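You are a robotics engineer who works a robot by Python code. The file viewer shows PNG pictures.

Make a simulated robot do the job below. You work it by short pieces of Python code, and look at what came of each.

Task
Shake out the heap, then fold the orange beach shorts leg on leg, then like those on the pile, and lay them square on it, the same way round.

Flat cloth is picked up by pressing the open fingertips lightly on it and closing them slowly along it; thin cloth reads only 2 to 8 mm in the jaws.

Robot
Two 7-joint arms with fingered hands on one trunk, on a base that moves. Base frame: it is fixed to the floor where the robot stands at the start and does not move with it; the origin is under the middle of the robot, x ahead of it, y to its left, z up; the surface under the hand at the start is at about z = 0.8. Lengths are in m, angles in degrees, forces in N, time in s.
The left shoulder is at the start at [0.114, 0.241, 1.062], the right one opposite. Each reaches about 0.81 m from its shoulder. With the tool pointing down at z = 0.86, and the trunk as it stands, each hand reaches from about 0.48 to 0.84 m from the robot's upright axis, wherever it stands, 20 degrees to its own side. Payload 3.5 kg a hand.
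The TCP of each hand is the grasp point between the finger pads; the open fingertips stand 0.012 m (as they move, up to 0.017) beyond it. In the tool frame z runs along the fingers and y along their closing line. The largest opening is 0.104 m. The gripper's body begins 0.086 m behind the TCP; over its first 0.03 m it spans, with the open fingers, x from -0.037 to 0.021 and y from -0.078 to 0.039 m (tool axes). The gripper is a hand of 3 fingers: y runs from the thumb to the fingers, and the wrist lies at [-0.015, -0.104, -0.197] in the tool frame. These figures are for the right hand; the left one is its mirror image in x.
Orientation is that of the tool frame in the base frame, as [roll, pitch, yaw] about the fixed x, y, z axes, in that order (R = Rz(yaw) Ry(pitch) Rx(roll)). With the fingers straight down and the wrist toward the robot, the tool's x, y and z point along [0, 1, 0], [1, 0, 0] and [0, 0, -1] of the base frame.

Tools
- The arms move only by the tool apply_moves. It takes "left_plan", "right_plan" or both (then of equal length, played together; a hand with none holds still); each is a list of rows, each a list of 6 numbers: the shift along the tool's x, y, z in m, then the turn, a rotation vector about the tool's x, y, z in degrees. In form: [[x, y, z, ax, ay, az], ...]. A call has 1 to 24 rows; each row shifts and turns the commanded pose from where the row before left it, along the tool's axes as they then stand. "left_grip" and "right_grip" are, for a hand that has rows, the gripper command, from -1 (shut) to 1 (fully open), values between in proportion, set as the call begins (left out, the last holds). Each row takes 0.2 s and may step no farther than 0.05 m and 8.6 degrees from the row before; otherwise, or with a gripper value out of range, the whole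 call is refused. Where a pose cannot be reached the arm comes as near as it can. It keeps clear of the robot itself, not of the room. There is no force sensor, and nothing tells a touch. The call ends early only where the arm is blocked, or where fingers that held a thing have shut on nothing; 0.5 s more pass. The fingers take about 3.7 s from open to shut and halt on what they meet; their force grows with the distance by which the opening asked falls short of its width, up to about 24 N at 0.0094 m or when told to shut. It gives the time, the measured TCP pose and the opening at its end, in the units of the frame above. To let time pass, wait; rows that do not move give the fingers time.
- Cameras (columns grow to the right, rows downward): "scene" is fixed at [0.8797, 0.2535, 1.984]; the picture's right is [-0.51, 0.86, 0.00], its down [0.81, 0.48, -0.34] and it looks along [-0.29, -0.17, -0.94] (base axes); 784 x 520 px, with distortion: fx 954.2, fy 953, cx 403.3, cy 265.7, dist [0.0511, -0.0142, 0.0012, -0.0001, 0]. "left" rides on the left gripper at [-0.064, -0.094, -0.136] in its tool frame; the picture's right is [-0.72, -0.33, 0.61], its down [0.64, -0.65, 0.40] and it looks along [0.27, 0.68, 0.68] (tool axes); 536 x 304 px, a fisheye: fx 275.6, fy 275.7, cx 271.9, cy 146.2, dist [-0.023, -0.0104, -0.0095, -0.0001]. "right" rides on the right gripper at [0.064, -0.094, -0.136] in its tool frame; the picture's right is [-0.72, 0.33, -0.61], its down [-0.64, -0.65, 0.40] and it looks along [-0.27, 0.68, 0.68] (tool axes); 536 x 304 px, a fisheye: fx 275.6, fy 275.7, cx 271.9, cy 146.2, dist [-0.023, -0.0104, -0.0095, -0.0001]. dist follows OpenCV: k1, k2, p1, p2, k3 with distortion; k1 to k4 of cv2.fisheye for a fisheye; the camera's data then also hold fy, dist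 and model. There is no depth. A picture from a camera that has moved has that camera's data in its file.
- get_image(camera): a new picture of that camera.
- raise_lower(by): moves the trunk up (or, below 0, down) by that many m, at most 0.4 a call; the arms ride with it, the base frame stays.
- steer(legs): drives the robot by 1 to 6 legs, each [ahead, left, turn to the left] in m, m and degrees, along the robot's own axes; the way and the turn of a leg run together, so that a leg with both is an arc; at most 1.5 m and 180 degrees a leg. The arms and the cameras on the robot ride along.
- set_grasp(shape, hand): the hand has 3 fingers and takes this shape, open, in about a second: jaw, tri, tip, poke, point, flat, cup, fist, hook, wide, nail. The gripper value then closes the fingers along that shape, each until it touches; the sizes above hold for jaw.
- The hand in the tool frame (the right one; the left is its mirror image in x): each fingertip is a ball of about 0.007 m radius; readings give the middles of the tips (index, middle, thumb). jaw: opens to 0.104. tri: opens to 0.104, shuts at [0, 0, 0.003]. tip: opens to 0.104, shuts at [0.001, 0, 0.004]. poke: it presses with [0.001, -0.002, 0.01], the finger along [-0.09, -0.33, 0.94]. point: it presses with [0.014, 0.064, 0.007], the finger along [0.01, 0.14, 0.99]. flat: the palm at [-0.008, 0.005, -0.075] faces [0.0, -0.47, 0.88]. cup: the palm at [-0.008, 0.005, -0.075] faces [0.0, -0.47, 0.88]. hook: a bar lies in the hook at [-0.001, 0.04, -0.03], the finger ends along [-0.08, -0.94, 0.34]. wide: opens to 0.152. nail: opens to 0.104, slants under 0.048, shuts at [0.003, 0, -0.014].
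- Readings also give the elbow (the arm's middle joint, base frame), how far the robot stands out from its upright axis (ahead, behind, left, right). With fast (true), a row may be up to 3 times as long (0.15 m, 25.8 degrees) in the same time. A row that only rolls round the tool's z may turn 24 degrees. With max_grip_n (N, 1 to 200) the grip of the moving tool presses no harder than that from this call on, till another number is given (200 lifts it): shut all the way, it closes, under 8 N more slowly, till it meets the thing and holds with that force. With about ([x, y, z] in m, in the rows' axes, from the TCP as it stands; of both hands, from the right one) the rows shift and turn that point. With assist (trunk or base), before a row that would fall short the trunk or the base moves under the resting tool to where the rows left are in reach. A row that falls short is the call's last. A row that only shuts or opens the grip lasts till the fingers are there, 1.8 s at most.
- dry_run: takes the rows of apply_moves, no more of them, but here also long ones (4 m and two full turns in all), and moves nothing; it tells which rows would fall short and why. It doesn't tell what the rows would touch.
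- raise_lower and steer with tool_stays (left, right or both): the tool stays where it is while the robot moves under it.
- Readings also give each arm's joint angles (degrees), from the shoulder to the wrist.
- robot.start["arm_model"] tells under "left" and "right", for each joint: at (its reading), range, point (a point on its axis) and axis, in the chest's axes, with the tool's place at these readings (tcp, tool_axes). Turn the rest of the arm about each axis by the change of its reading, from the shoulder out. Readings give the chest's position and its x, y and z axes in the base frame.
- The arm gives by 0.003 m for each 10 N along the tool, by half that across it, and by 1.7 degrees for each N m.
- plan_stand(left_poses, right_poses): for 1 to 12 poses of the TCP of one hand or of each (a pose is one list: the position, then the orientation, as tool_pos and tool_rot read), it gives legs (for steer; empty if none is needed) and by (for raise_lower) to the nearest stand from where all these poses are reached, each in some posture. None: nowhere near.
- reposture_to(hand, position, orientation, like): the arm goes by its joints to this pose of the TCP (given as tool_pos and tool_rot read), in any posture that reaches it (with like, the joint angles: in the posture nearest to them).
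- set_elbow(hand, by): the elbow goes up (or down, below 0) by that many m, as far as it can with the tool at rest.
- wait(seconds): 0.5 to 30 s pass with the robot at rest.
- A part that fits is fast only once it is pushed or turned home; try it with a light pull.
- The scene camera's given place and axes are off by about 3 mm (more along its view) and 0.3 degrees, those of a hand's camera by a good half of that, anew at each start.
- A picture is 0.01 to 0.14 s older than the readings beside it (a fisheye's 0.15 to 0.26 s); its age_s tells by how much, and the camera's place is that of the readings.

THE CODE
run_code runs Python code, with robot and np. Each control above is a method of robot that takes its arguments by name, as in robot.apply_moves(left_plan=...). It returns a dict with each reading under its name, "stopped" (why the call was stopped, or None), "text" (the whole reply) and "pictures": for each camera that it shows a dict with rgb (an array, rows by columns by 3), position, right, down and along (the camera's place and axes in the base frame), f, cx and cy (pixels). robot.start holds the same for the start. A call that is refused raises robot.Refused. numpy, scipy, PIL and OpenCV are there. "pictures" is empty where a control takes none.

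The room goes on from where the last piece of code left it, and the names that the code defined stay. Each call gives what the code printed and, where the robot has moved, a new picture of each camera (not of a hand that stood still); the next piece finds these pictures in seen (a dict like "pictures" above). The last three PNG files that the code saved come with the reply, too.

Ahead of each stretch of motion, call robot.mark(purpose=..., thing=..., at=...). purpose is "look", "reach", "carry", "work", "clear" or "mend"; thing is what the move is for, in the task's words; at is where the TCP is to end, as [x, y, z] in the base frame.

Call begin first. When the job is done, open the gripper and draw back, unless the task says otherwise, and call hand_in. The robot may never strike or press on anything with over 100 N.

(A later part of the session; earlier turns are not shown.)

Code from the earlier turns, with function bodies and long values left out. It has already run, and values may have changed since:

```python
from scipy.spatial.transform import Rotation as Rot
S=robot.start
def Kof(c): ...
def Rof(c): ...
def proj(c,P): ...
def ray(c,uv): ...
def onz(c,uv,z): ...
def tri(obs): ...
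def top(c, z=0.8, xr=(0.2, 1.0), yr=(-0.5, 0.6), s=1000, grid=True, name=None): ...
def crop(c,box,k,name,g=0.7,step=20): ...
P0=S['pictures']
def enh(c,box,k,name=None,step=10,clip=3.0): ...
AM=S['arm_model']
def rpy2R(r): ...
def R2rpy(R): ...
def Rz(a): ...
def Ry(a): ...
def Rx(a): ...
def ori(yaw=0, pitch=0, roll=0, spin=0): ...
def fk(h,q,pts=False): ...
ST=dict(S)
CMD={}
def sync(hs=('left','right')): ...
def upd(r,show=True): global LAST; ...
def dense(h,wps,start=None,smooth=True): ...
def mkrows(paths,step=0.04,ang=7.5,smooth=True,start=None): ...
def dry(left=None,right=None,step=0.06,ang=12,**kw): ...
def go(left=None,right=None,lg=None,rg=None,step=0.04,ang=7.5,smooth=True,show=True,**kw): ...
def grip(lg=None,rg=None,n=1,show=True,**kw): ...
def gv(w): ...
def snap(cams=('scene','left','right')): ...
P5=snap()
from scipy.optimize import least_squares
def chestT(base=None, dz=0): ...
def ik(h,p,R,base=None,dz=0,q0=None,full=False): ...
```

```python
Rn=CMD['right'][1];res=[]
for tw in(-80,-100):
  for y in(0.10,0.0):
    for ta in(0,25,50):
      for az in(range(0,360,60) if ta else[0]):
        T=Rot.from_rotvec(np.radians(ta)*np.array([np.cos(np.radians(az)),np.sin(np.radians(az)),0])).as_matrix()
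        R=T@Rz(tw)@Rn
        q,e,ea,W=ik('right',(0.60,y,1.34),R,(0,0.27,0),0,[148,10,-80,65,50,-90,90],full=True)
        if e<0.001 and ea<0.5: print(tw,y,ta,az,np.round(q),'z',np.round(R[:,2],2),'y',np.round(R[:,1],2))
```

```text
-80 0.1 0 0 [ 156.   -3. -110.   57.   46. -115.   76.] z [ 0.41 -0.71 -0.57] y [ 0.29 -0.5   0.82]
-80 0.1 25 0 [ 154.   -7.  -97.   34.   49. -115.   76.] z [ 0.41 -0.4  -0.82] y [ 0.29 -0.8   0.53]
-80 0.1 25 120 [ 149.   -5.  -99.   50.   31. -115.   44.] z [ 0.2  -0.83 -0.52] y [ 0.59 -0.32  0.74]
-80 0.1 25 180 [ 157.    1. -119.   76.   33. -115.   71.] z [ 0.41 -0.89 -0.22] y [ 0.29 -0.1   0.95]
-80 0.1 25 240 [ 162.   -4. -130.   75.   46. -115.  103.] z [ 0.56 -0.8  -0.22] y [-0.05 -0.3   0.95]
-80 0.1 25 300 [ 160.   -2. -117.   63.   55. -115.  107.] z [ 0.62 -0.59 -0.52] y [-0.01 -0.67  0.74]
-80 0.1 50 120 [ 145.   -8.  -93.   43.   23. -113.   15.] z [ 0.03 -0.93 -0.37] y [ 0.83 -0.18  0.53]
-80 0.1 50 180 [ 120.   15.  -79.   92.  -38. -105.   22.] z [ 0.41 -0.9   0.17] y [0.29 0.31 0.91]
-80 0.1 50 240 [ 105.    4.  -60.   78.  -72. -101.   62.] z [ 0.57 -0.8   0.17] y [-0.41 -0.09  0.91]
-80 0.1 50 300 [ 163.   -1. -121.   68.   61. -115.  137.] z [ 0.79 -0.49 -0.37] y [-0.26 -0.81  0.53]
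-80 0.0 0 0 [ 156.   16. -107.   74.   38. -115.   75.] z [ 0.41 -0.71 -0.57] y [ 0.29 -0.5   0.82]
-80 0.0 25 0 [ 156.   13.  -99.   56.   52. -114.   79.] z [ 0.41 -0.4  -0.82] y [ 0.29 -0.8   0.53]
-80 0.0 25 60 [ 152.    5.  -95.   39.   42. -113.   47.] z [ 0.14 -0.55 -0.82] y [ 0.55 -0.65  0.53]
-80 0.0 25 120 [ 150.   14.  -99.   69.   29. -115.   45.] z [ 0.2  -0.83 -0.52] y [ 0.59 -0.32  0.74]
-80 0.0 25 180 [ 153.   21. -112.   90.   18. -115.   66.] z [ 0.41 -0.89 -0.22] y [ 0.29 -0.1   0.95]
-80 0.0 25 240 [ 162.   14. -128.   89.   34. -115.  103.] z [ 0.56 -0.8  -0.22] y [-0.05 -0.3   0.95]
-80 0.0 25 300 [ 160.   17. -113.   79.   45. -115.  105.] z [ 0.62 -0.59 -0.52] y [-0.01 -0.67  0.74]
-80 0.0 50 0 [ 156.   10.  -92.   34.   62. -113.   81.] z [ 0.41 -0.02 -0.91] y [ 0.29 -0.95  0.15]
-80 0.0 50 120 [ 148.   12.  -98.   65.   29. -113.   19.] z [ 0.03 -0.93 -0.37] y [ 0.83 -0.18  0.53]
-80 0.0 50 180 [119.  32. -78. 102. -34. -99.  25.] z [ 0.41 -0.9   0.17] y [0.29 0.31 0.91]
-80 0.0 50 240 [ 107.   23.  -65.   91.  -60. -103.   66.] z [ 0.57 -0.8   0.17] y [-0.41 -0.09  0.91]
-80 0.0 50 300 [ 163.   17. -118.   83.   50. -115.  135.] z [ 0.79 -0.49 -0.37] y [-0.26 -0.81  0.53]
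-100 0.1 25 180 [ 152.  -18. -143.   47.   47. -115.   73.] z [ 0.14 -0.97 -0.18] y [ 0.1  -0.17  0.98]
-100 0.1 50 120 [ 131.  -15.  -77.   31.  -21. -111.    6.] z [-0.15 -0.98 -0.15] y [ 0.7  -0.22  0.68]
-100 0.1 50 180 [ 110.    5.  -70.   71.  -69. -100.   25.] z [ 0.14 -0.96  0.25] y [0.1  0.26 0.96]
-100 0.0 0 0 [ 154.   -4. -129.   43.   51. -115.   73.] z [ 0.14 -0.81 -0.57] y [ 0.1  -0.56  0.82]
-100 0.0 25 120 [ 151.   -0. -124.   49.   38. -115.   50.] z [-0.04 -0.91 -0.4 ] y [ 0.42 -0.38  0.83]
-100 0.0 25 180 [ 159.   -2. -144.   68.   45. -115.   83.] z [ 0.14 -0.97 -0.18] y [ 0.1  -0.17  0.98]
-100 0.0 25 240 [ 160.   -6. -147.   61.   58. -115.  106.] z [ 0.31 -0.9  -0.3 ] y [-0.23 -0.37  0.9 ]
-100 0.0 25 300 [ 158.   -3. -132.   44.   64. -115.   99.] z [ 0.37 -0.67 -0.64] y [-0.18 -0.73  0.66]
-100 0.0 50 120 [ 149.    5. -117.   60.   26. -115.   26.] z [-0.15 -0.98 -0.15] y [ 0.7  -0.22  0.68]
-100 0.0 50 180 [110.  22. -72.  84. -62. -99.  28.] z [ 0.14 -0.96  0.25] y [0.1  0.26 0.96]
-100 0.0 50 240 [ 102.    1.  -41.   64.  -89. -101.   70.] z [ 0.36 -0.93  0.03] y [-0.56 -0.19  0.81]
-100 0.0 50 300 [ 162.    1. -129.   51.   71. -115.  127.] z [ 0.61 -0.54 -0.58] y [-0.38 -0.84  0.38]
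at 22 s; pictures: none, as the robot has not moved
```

```python
b=(0,0.27,0);q=ST['right_joint angles']
for p,R in[((0.62,0.12,1.38),ori(20,55)),((0.52,0.09,1.34),ori(-8,50)),((0.66,0.15,1.08),ori(-10,30)),((0.80,0.22,0.84),ori(-10,10))]:
    q=ik('right',p,R,b,0,q)
robot.mark(purpose='work',thing='shake out the heap: step to the free table',at=[0.62,0.12,1.38])
r=upd(robot.steer(legs=[[0,0.27,0]],tool_stays='right'));sync()
print(r['text'][-400:])
dry(right=[((0.52,0.09,1.34),ori(-8,50)),((0.66,0.15,1.08),ori(-10,30)),((0.80,0.22,0.84),ori(-10,10))])
```

```text
right [0.62 0.12 1.38] err 0.000 0.0 q [129.  34. -51.  87.  56. -66.  34.] el [ 0.35 -0.12  1.18] wr [0.42 0.03 1.41]
right [0.52 0.09 1.34] err 0.000 0.0 q [ 147.   38.  -67.  109.   51. -101.   63.] el [ 0.3  -0.13  1.24] wr [0.3  0.11 1.39]
right [0.66 0.15 1.08] err 0.000 0.0 q [124.  29. -87. 103.  42. -89.  81.] el [ 0.38 -0.09  1.15] wr [0.47 0.17 1.2 ]
right [0.8  0.22 0.84] err 0.001 0.3 q [ 99. -14. -79.  12.  43. -51.  49.] el [0.4  0.13 1.04] wr [0.66 0.23 1.02]
t 28.3 stopped None base [-0.0028, 0.2689, -0.1] chest [0.0957, 0.2718, 1.0668]
  left [0.4607, 0.5615, 1.1702] [125.2, 0.1, 54.8] w 0.0749 q [138.8, 102.3, -85.7, 131.7, 111.1, -29.9, 0.4] el [0.084, 0.813, 1.043]
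  right [0.62, 0.1215, 1.3807] [124.8, 0.1, 110.1] w 0.0 q [143.0, 40.3, -72.9, 87.3, 65.7, -54.4, 41.2] el [0.306, -0.143, 1.219]
4, 0.0044], [-0.0012, -0.0114, 0.0032]]
right_joint angles: [143.0, 40.3, -72.9, 87.3, 65.7, -54.4, 41.2]
right_elbow: [0.306, -0.143, 1.219]
trunk travel left (down, up): [-0.161, 0.593]
robot x, y, heading: [-0.0028, 0.2689, -0.1]
stands out: [0.64, 0.24, 0.6, 0.49]
chest position: [0.0957, 0.2718, 1.0668]
chest axes: [[0.9641, -0.0007, -0.2654], [0.0008, 1.0, 0.0002], [0.2654, -0.0004, 0.9641]]
13 rows: every row is in reach
right fingertips at the last pose, as now bent (base frame): [[0.805, 0.226, 0.837], [0.801, 0.212, 0.836], [0.79, 0.222, 0.835]]
at 29 s; pictures: scene, left
```

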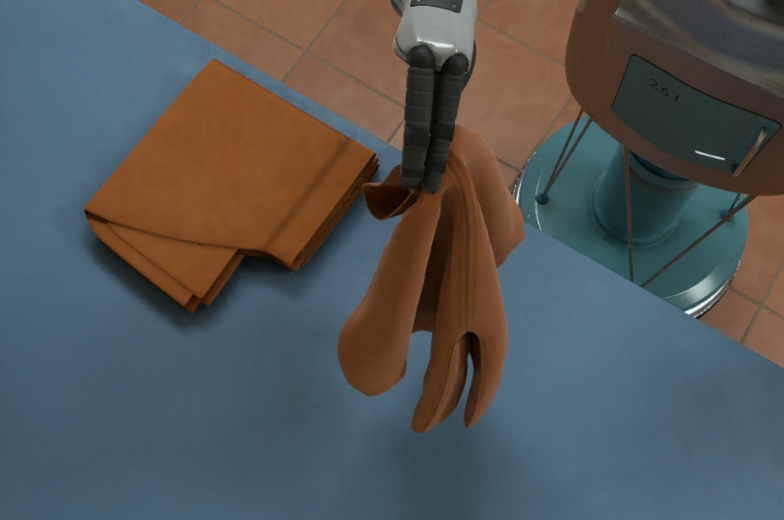

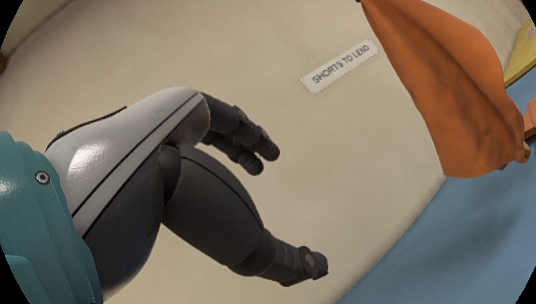

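```python
robot.mark(purpose='work',thing='shake out the heap: draw the shorts out on the table',at=[0.79,0.20,0.84])
go(right=[((0.51,0.09,1.35),ori(-8,50)),((0.59,0.125,1.22),ori(-10,42)),((0.69,0.165,1.06),ori(-10,33))],step=0.035,smooth='p')
```

```text
t 32.5 stopped None base [-0.0028, 0.269, -0.1] chest [0.0955, 0.2721, 1.0672]
  left [0.4606, 0.5617, 1.1701] [125.2, 0.1, 54.8] w 0.0749 q [138.8, 102.3, -85.8, 131.7, 111.1, -29.8, 0.4] el [0.084, 0.813, 1.044]
  right [0.6901, 0.165, 1.06] [146.7, 0.0, 79.9] w 0.0 q [124.0, 25.5, -94.0, 98.3, 37.2, -83.5, 86.0] el [0.385, -0.072, 1.151]
at 33 s; pictures: scene, right
```

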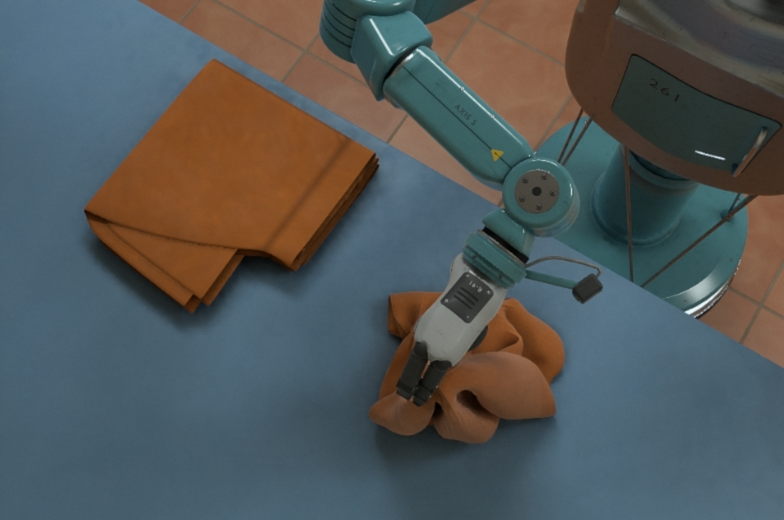

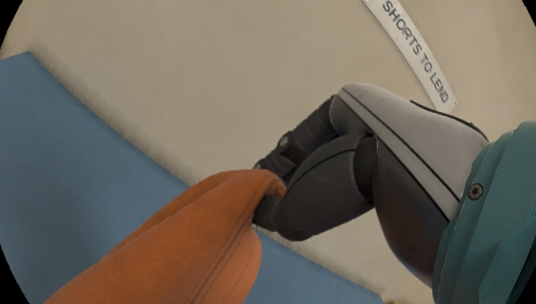

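```python
P6=snap()
enh(P6['left'],(376,80,536,304),5,'a.png',step=20)
enh(P6['scene'],(360,270,580,460),5,'b.png',step=20)
b=(0,0.27,0);q=ST['right_joint angles']
for p,R in[((0.80,0.19,0.98),ori(-5,35)),((0.86,0.2,0.9),ori(0,40)),((0.87,0.2,0.84),ori(5,42))]:
    q=ik('right',p,R,b,0,q)
```

```text
right [0.8  0.19 0.98] err 0.000 0.0 q [103.  14. -81.  68.  19. -63.  73.] el [ 0.41 -0.01  1.05] wr [0.6  0.19 1.08]
right [0.86 0.2  0.9 ] err 0.000 0.0 q [ 92.   2. -76.  39.   1. -37.  75.] el [0.41 0.05 1.  ] wr [0.65 0.18 0.98]
right [0.87 0.2  0.84] err 0.001 0.0 q [ 89.  -8. -73.  12. -25. -15.  96.] el [0.4  0.1  0.99] wr [0.66 0.17 0.92]
at 33 s; pictures: a.png, b.png
```

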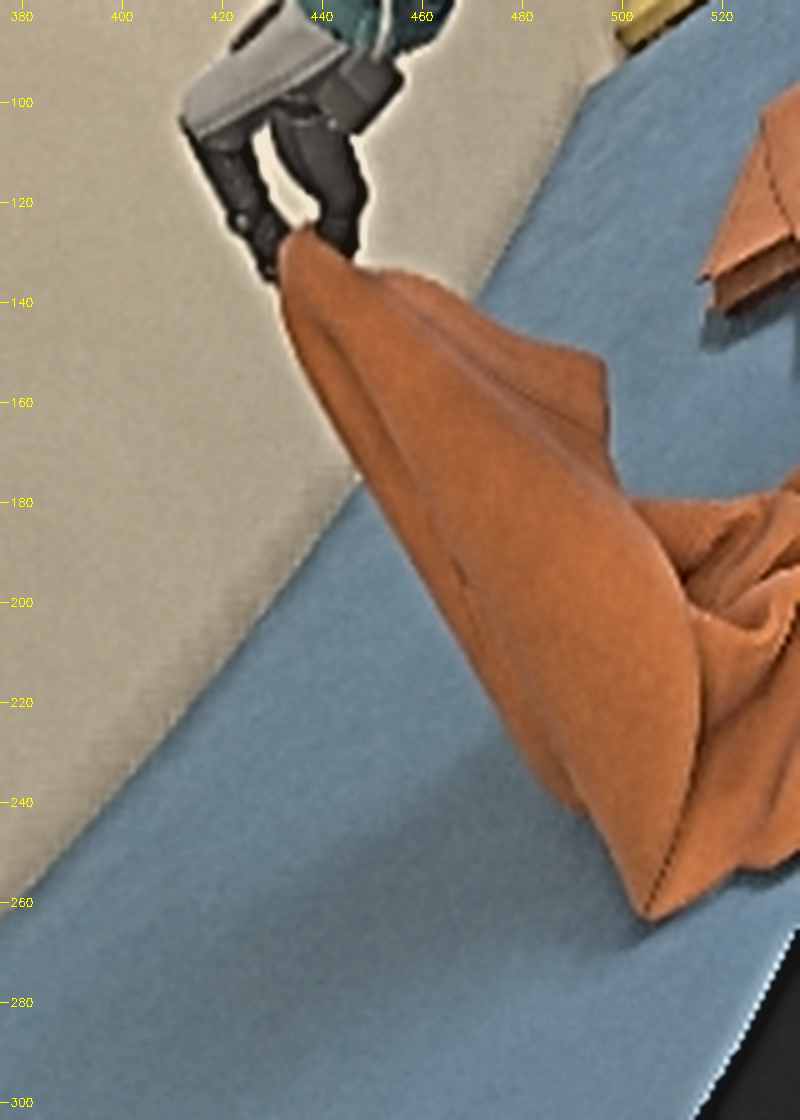

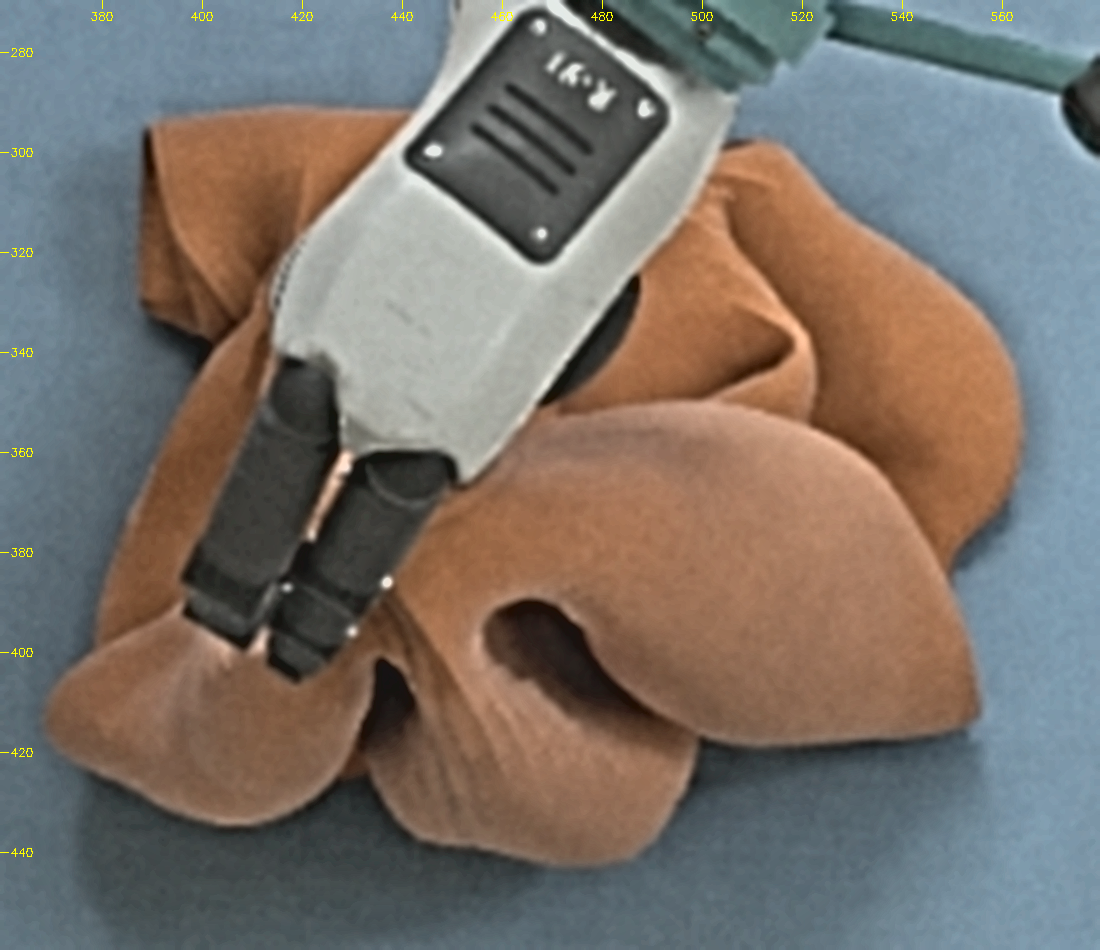

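```python
go(right=[((0.80,0.19,0.98),ori(-5,35)),((0.855,0.2,0.865),ori(0,40))],step=0.03,smooth='p')
P7=snap()
enh(P7['left'],(376,100,536,304),5,'a.png',step=20)
```

```text
t 35.8 stopped None base [-0.0028, 0.269, -0.1] chest [0.0955, 0.2721, 1.0671]
  left [0.4605, 0.5618, 1.1702] [125.2, 0.1, 54.8] w 0.0749 q [138.8, 102.3, -85.8, 131.7, 111.1, -29.9, 0.4] el [0.084, 0.813, 1.044]
  right [0.8553, 0.1998, 0.8654] [140.0, -0.1, 90.1] w 0.0 q [96.9, 2.4, -100.4, 38.4, 6.9, -35.3, 94.8] el [0.413, 0.047, 1.012]
at 36 s; pictures: scene, right, a.png
```

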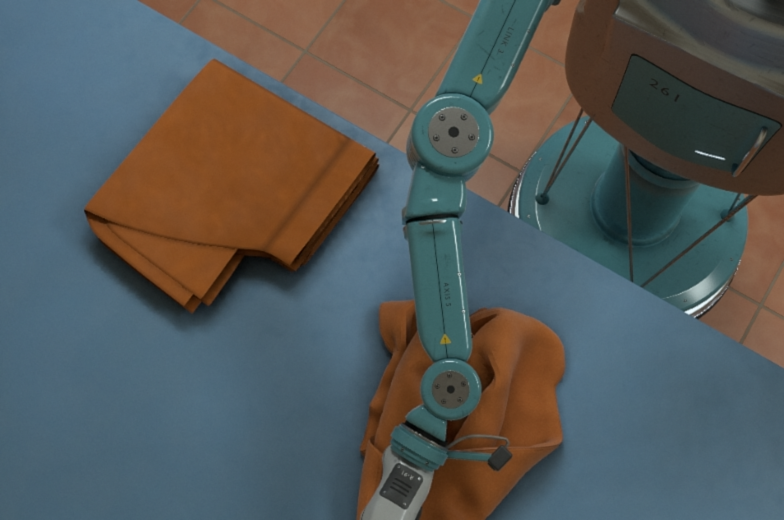

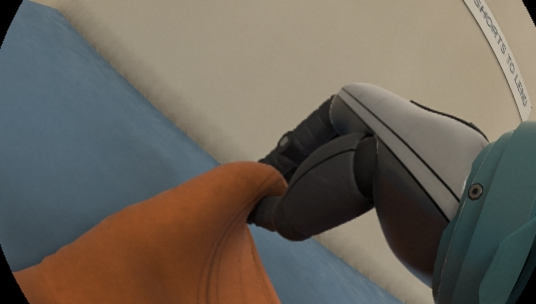

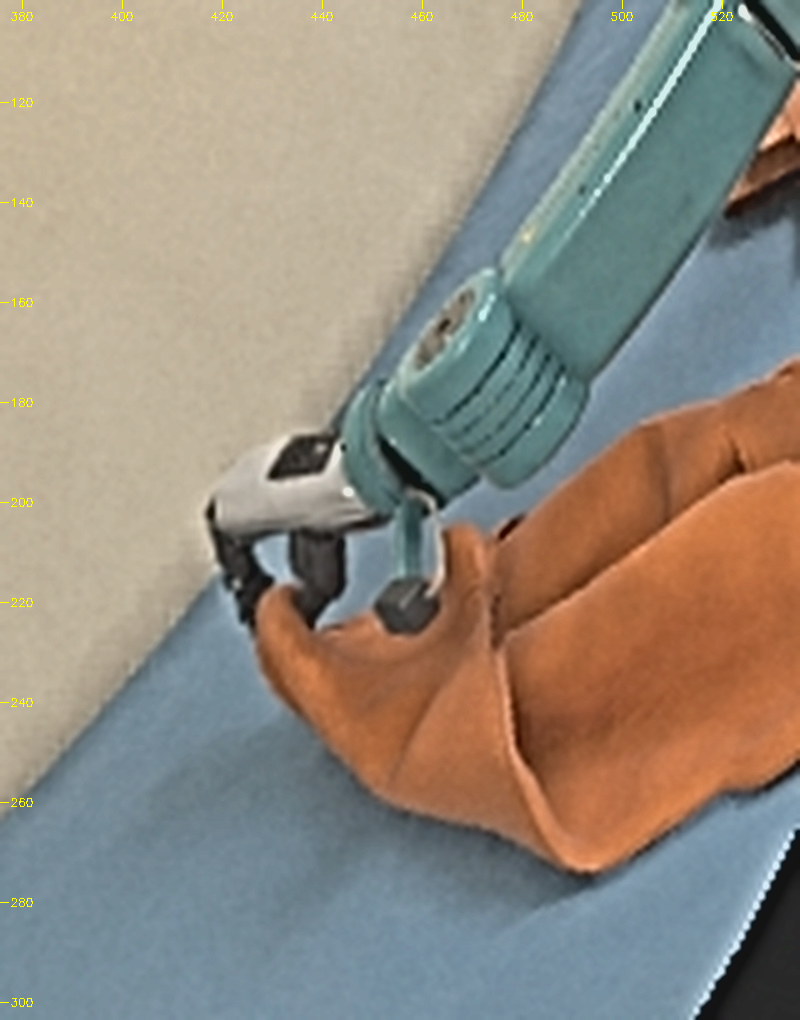

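```python
robot.mark(purpose='clear',thing='orange beach shorts',at=[0.70,0.04,0.97])
grip(rg=gv(0.05),show=False)
go(right=[((0.84,0.19,0.95),ori(5,30)),((0.70,0.04,0.98),ori(25,0))],left=[((0.54,0.49,1.09),ori(-25,28)),((0.62,0.42,1.0),ori(-20,0))],rg=gv(0.07),step=0.04,smooth='p')
P8=snap()
top(P8['scene'],z=0.82,xr=(0.4,0.95),yr=(-0.1,0.5),s=1600,name='a.png')
```

```text
t 40.3 stopped None base [-0.0028, 0.269, -0.1] chest [0.0953, 0.2724, 1.0675]
  left [0.6196, 0.4213, 0.9993] [-179.7, -0.1, 70.1] w 0.0749 q [126.7, 39.3, -94.7, 94.5, 85.1, -68.1, 38.6] el [0.35, 0.682, 1.152]
  right [0.7, 0.0404, 0.9812] [-180.0, 0.3, 115.3] w 0.0688 q [118.7, 38.0, -90.4, 68.1, 93.2, -64.3, 5.8] el [0.363, -0.132, 1.121]
at 40 s; pictures: scene, right, left, a.png
```

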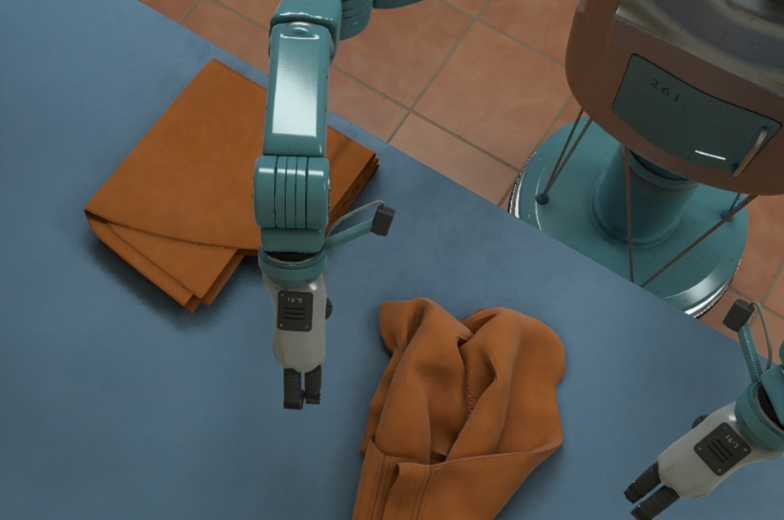

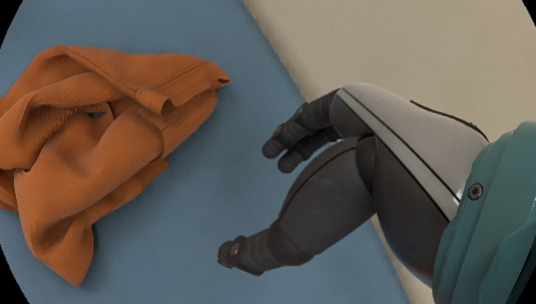

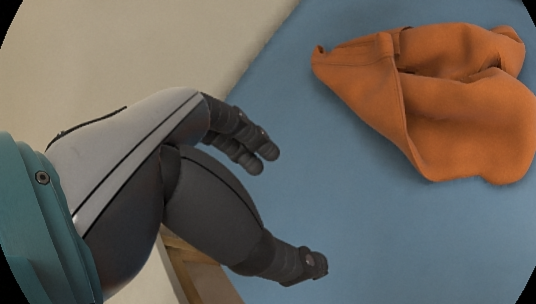

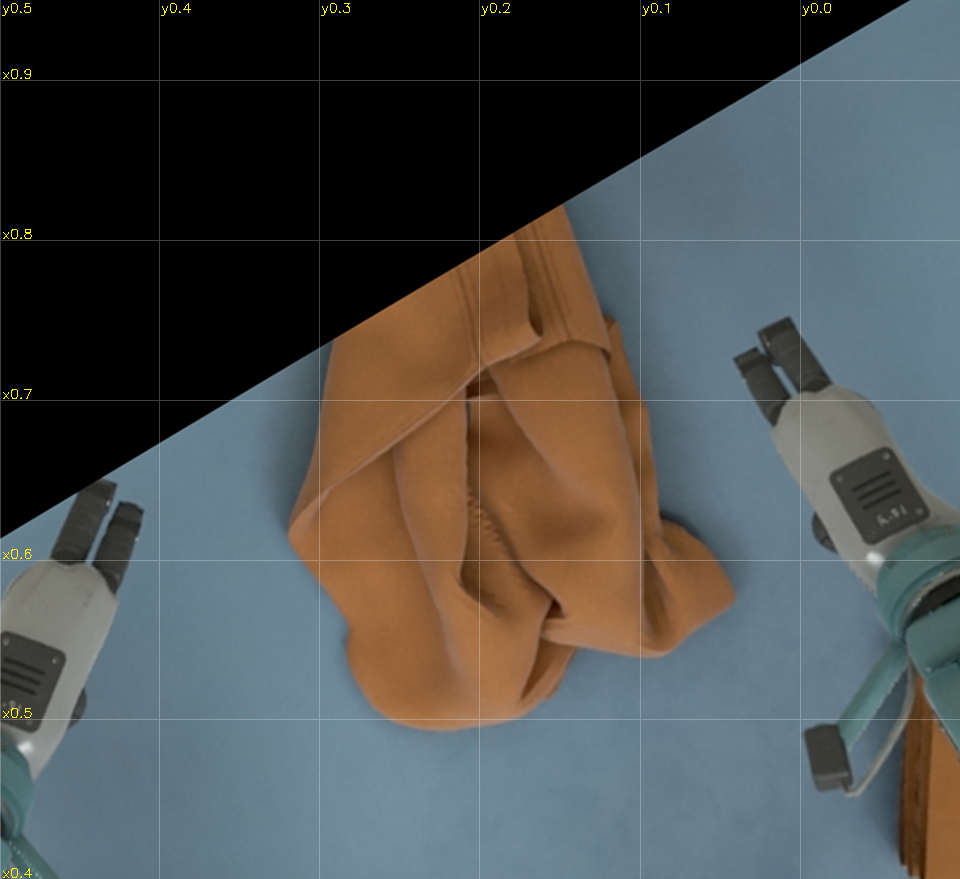

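```python
enh(P8['right'],(70,35,240,185),6.5,'a.png')
enh(P8['left'],(300,10,460,130),7,'b.png')
enh(P8['scene'],(345,410,485,520),8,'c.png')
```

```text
at 40 s; pictures: a.png, b.png, c.png
```

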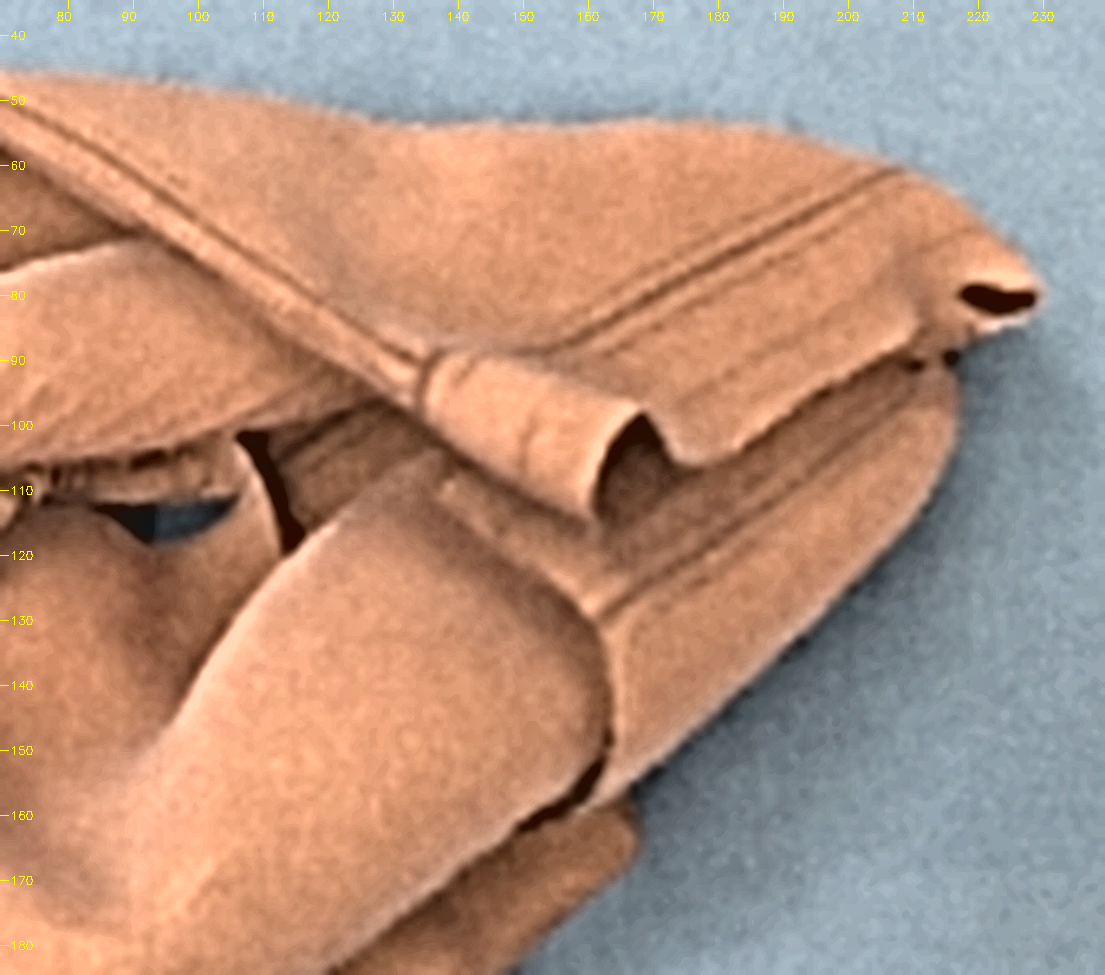

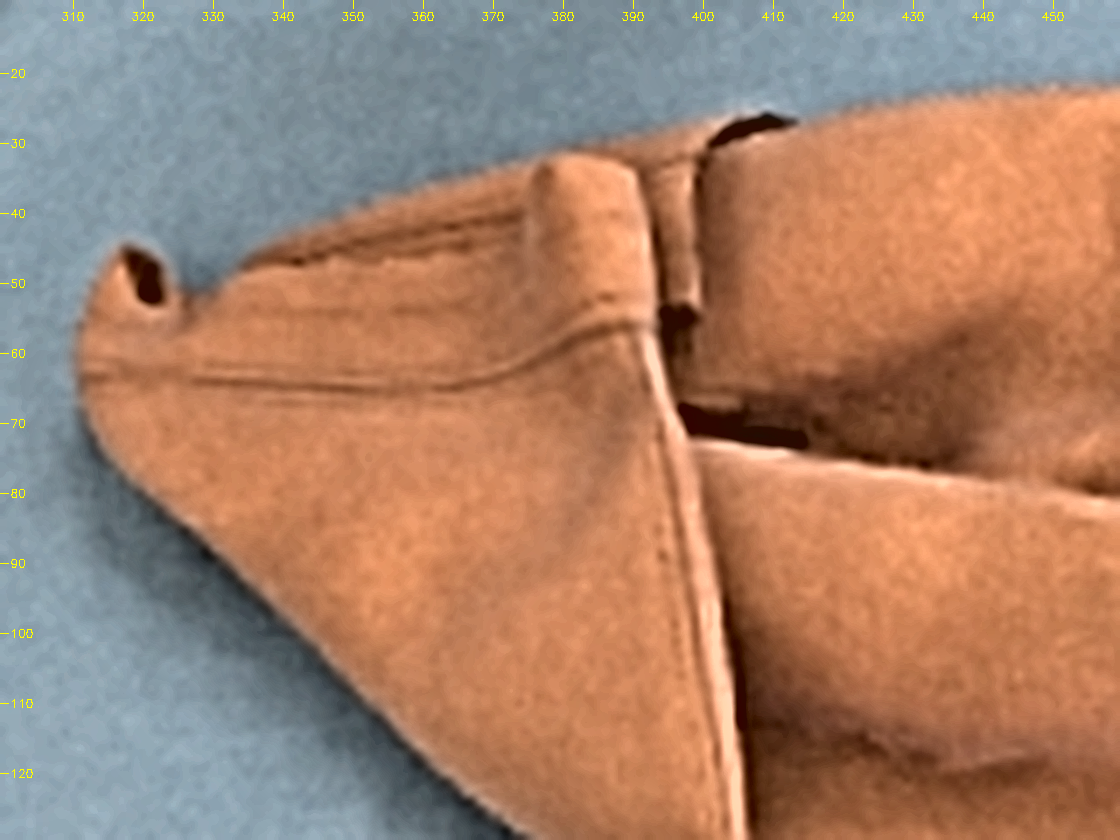

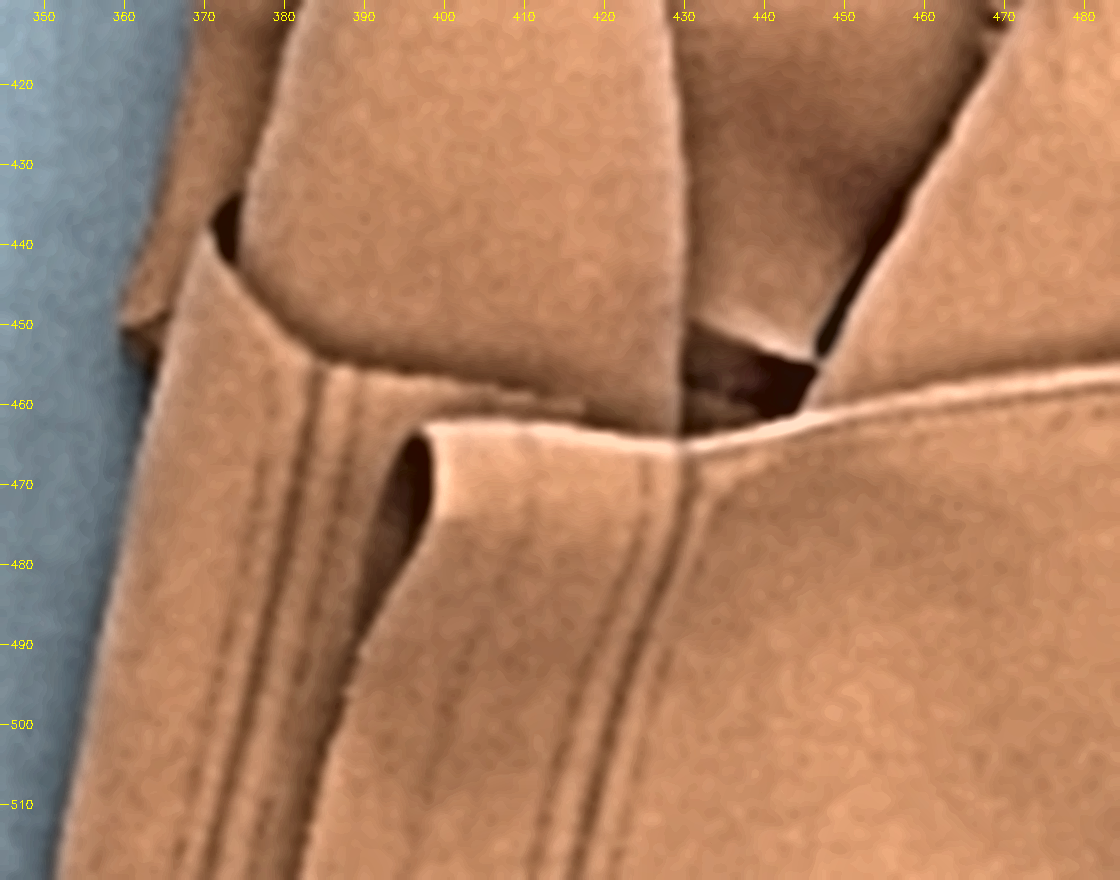

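```python
s8,r8,l8=P8['scene'],P8['right'],P8['left']
F={'N arch':[(s8,(398.5,467)),(r8,(168,98)),(l8,(384,32))],
'N junction':[(s8,(430,466)),(r8,(136,90)),(l8,(391,56))],
'F corner':[(s8,(417,460)),(r8,(138,110)),(l8,(399,53))],
'F junction':[(s8,(384,455)),(r8,(161,130)),(l8,(400,31))],
'tip':[(r8,(229,80)),(l8,(318,45))],
}
for k,v in F.items():
    p,e=tri(v);print(k,np.round(p,3),e, np.round(tri(v[-2:])[0],3))
b=(0,0.27,0)
for yaw,pit in[(-10,10),(-20,15),(0,20),(-30,10),(-100,10)]:
    ik('left',(0.742,0.19,0.87),ori(yaw,pit),b)
```

```text
N arch [0.745 0.173 0.868] [array([4.1, 0.1]), array([-0.9,  5.2]), array([-3.3, -1.9])] [0.742 0.176 0.871]
N junction [0.723 0.203 0.852] [array([ 4.3, -0.7]), array([0.7, 4.2]), array([-2.5, -1.3])] [0.719 0.205 0.855]
F corner [0.723 0.185 0.837] [array([ 3.8, -0.8]), array([1.2, 3.5]), array([-2. , -0.7])] [0.719 0.187 0.841]
F junction [0.737 0.148 0.843] [array([ 4.2, -1.9]), array([2.3, 3.9]), array([-2.5,  0.1])] [0.731 0.151 0.849]
tip [0.888 0.201 0.833] [array([-0.5,  0.4]), array([-0.5, -0.3])] [0.888 0.201 0.833]
left [0.74 0.19 0.87] err 0.000 0.0 q [102. -13. -84.  36.  50. -55.  48.] el [0.4  0.42 1.05] wr [0.61 0.23 1.05]
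left [0.74 0.19 0.87] err 0.000 0.0 q [ 99.  -4. -84.  48.  47. -49.  45.] el [0.41 0.46 1.03] wr [0.6  0.26 1.03]
left [0.74 0.19 0.87] err 0.000 0.0 q [ 98. -11. -86.  47.  29. -63.  72.] el [0.4  0.42 1.03] wr [0.58 0.21 1.02]
left [0.74 0.19 0.87] err 0.000 0.0 q [100.  -8. -81.  36.  66. -47.  19.] el [0.41 0.44 1.04] wr [0.63 0.27 1.05]
left [0.74 0.19 0.87] err 0.043 17.5 q [103. -11. -93.  11. 138. -62. -86.] el [0.4  0.43 1.05] wr [0.67 0.35 1.04]
at 40 s; pictures: none, as the robot has not moved
```

```python
robot.mark(purpose='reach',thing='left waistband corner of the orange beach shorts',at=[0.741,0.192,0.858])
RL=ori(-15,10)
go(left=[((0.728,0.215,0.925),RL),((0.741,0.192,0.858),RL)],lg=gv(0.055),step=0.035,smooth='p')
P9=snap()
enh(P9['right'],(70,35,240,185),6.5,'a.png')
enh(P9['left'],(200,110,400,290),5,'b.png')
```

```text
t 42.8 stopped None base [-0.0028, 0.269, -0.1] chest [0.0956, 0.2722, 1.0666]
  left [0.7408, 0.1932, 0.8576] [170.2, 0.0, 75.0] w 0.056 q [103.9, -10.0, -94.4, 38.4, 60.4, -49.3, 46.4] el [0.407, 0.432, 1.051]
  right [0.7002, 0.0401, 0.9807] [-180.0, 0.3, 115.2] w 0.0688 q [118.8, 38.0, -90.5, 68.1, 93.1, -64.4, 5.9] el [0.363, -0.132, 1.12]
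at 43 s; pictures: scene, left, a.png, b.png
```

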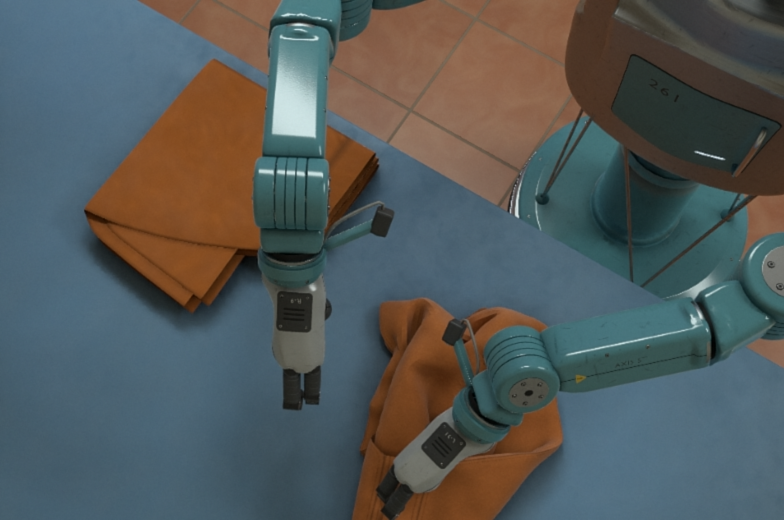

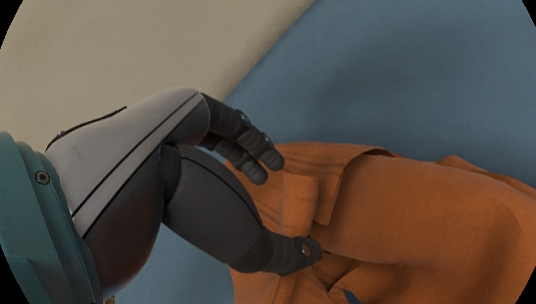

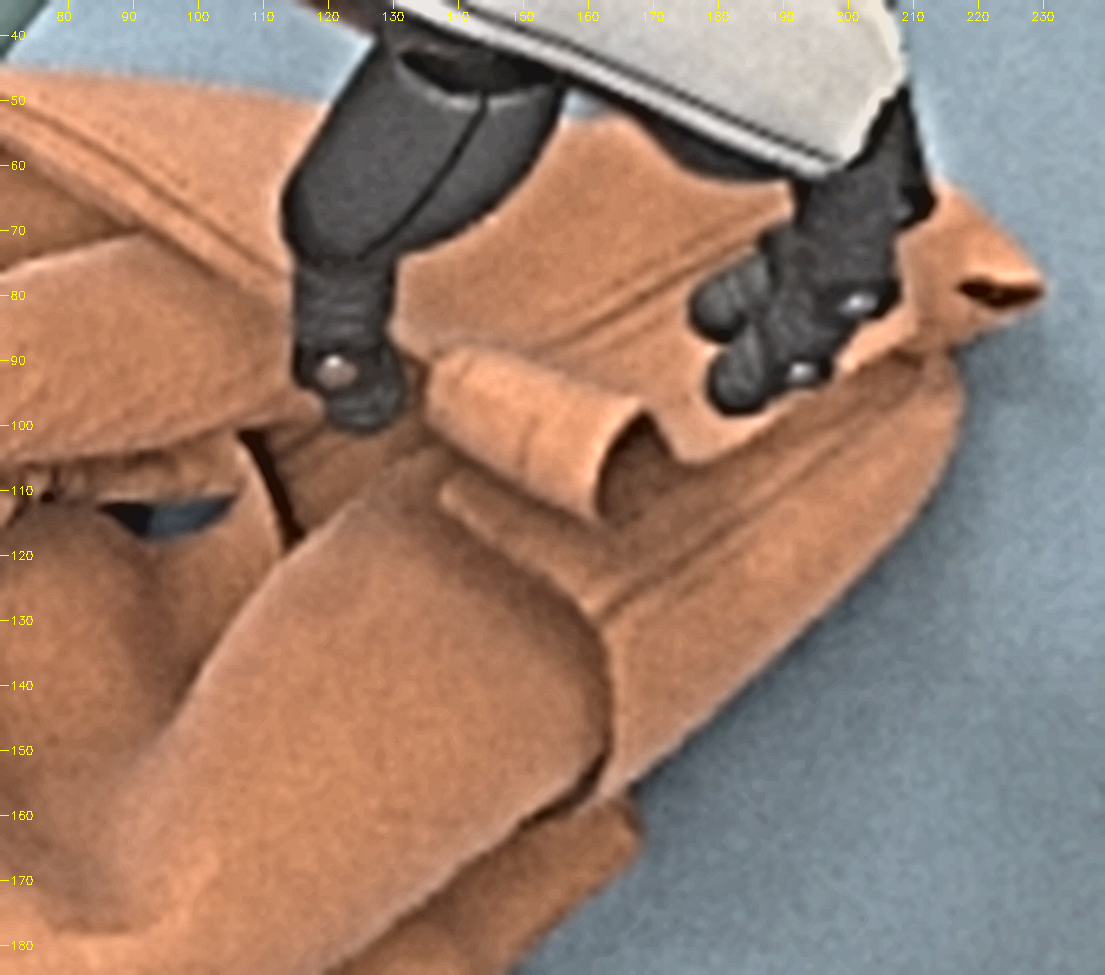

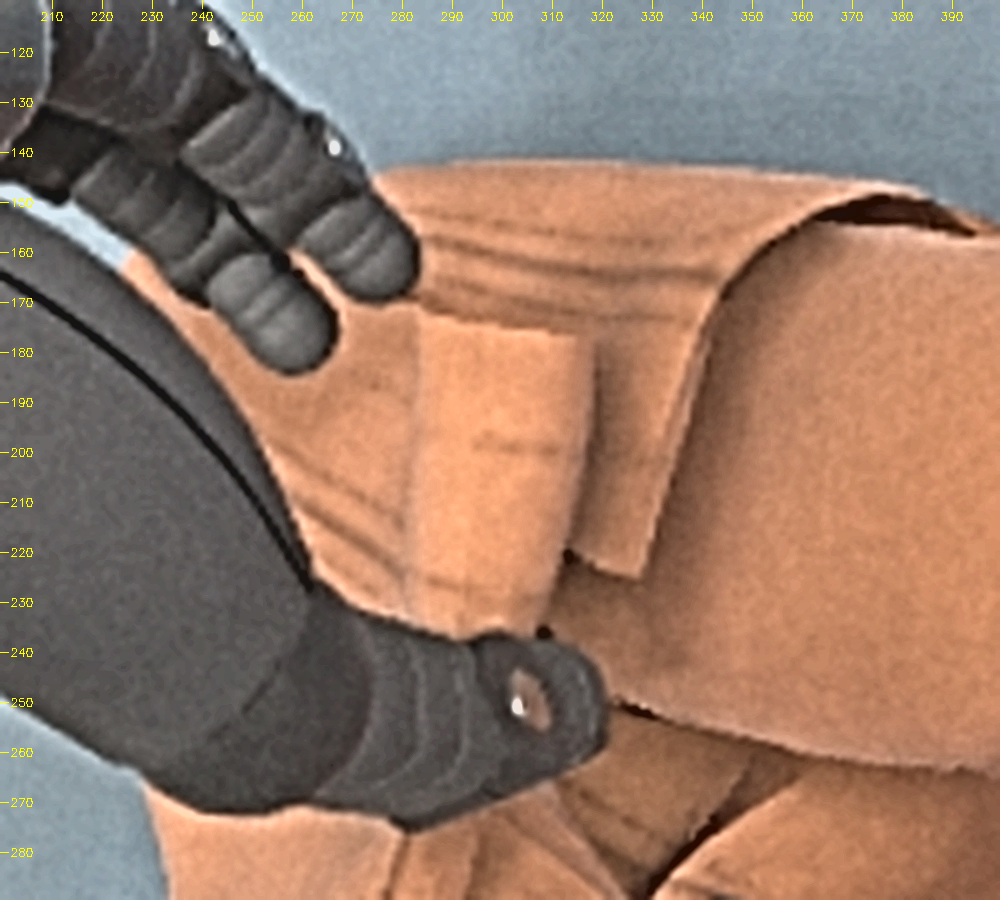

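```python
go(left=[((0.741,0.192,0.854),RL)],lg=-1,show=False)
grip(lg=-1)
robot.mark(purpose='work',thing='shake out the heap: open the waistband',at=[0.75,0.34,0.93])
go(left=[((0.742,0.21,0.91),RL),((0.755,0.34,0.93),ori(-25,10))],step=0.025,smooth='p')
P10=snap()
enh(P10['right'],(70,15,260,185),6,'a.png')
```

```text
t 44.2 stopped None base [-0.0028, 0.269, -0.1] chest [0.0956, 0.2721, 1.0666]
  left [0.7407, 0.1932, 0.8535] [170.2, 0.0, 75.0] w 0.0182 q [103.4, -10.0, -94.6, 38.3, 60.0, -49.0, 46.7] el [0.407, 0.432, 1.049]
  right [0.7002, 0.0399, 0.9805] [-180.0, 0.3, 115.2] w 0.0688 q [118.8, 38.0, -90.4, 68.1, 93.1, -64.4, 5.9] el [0.363, -0.132, 1.12]
t 46.5 stopped None base [-0.0028, 0.269, -0.1] chest [0.0958, 0.2719, 1.0663]
  left [0.7548, 0.3411, 0.9299] [169.8, 0.1, 65.1] w 0.0 q [108.4, 17.7, -86.2, 59.4, 74.1, -50.7, 22.0] el [0.411, 0.577, 1.0791]
  right [0.7001, 0.0397, 0.9805] [-180.0, 0.2, 115.2] w 0.0688 q [118.9, 38.1, -90.4, 68.1, 93.1, -64.4, 5.9] el [0.363, -0.132, 1.12]
at 47 s; pictures: scene, left, a.png
```

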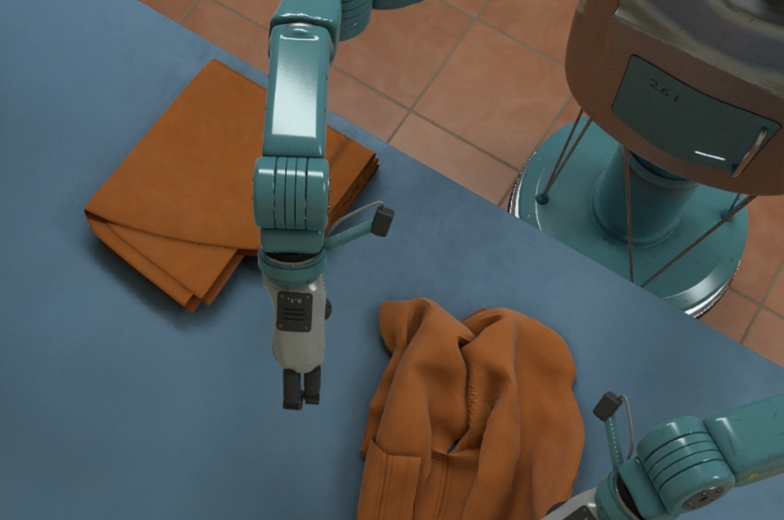

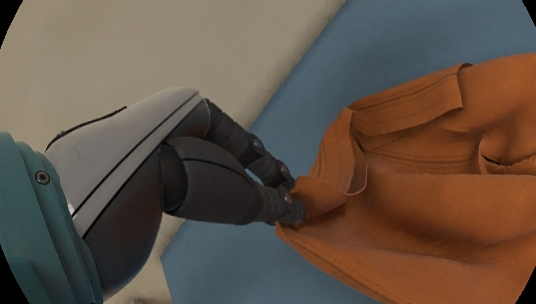

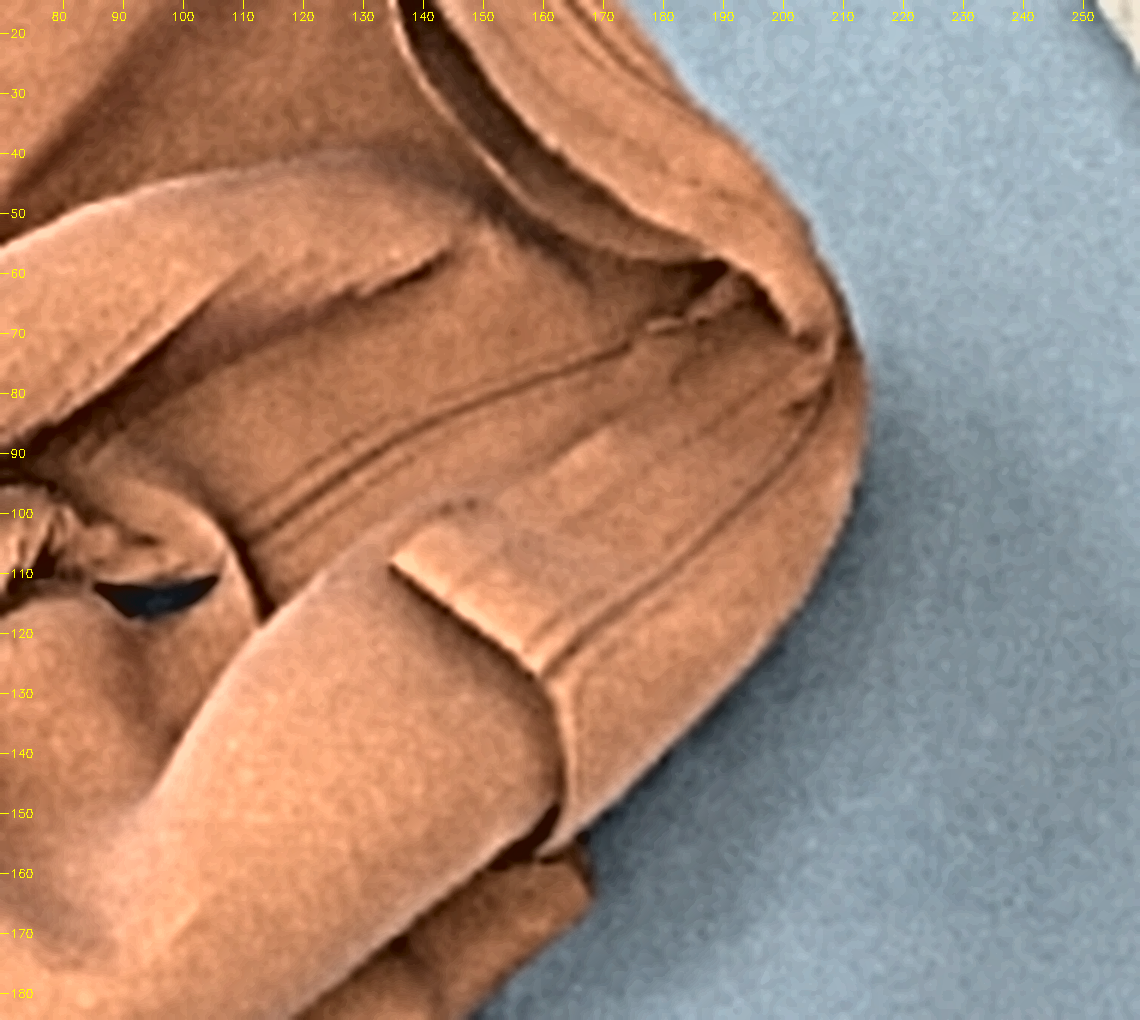

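```python
s,r_,l=P10['scene'],P10['right'],P10['left']
enh(s,(345,410,485,520),8,'a.png')
enh(l,(340,40,520,170),6,'b.png')
F={'F corner':[(s,(420,458)),(r_,(135,108)),(l,(463,108))],
'F junction':[(s,(386,455)),(r_,(160,127)),(l,(459,70))],
}
for k,v in F.items():
    p,e=tri(v);print(k,np.round(p,3),e, np.round(tri(v[-2:])[0],3))
```

```text
F corner [0.719 0.187 0.839] [array([ 4.1, -1.2]), array([0.5, 3.5]), array([-4. , -1.8])] [0.715 0.189 0.842]
F junction [0.735 0.15  0.847] [array([ 4.6, -3.4]), array([1.6, 4.1]), array([-5.6,  0.1])] [0.729 0.153 0.853]
at 47 s; pictures: a.png, b.png
```

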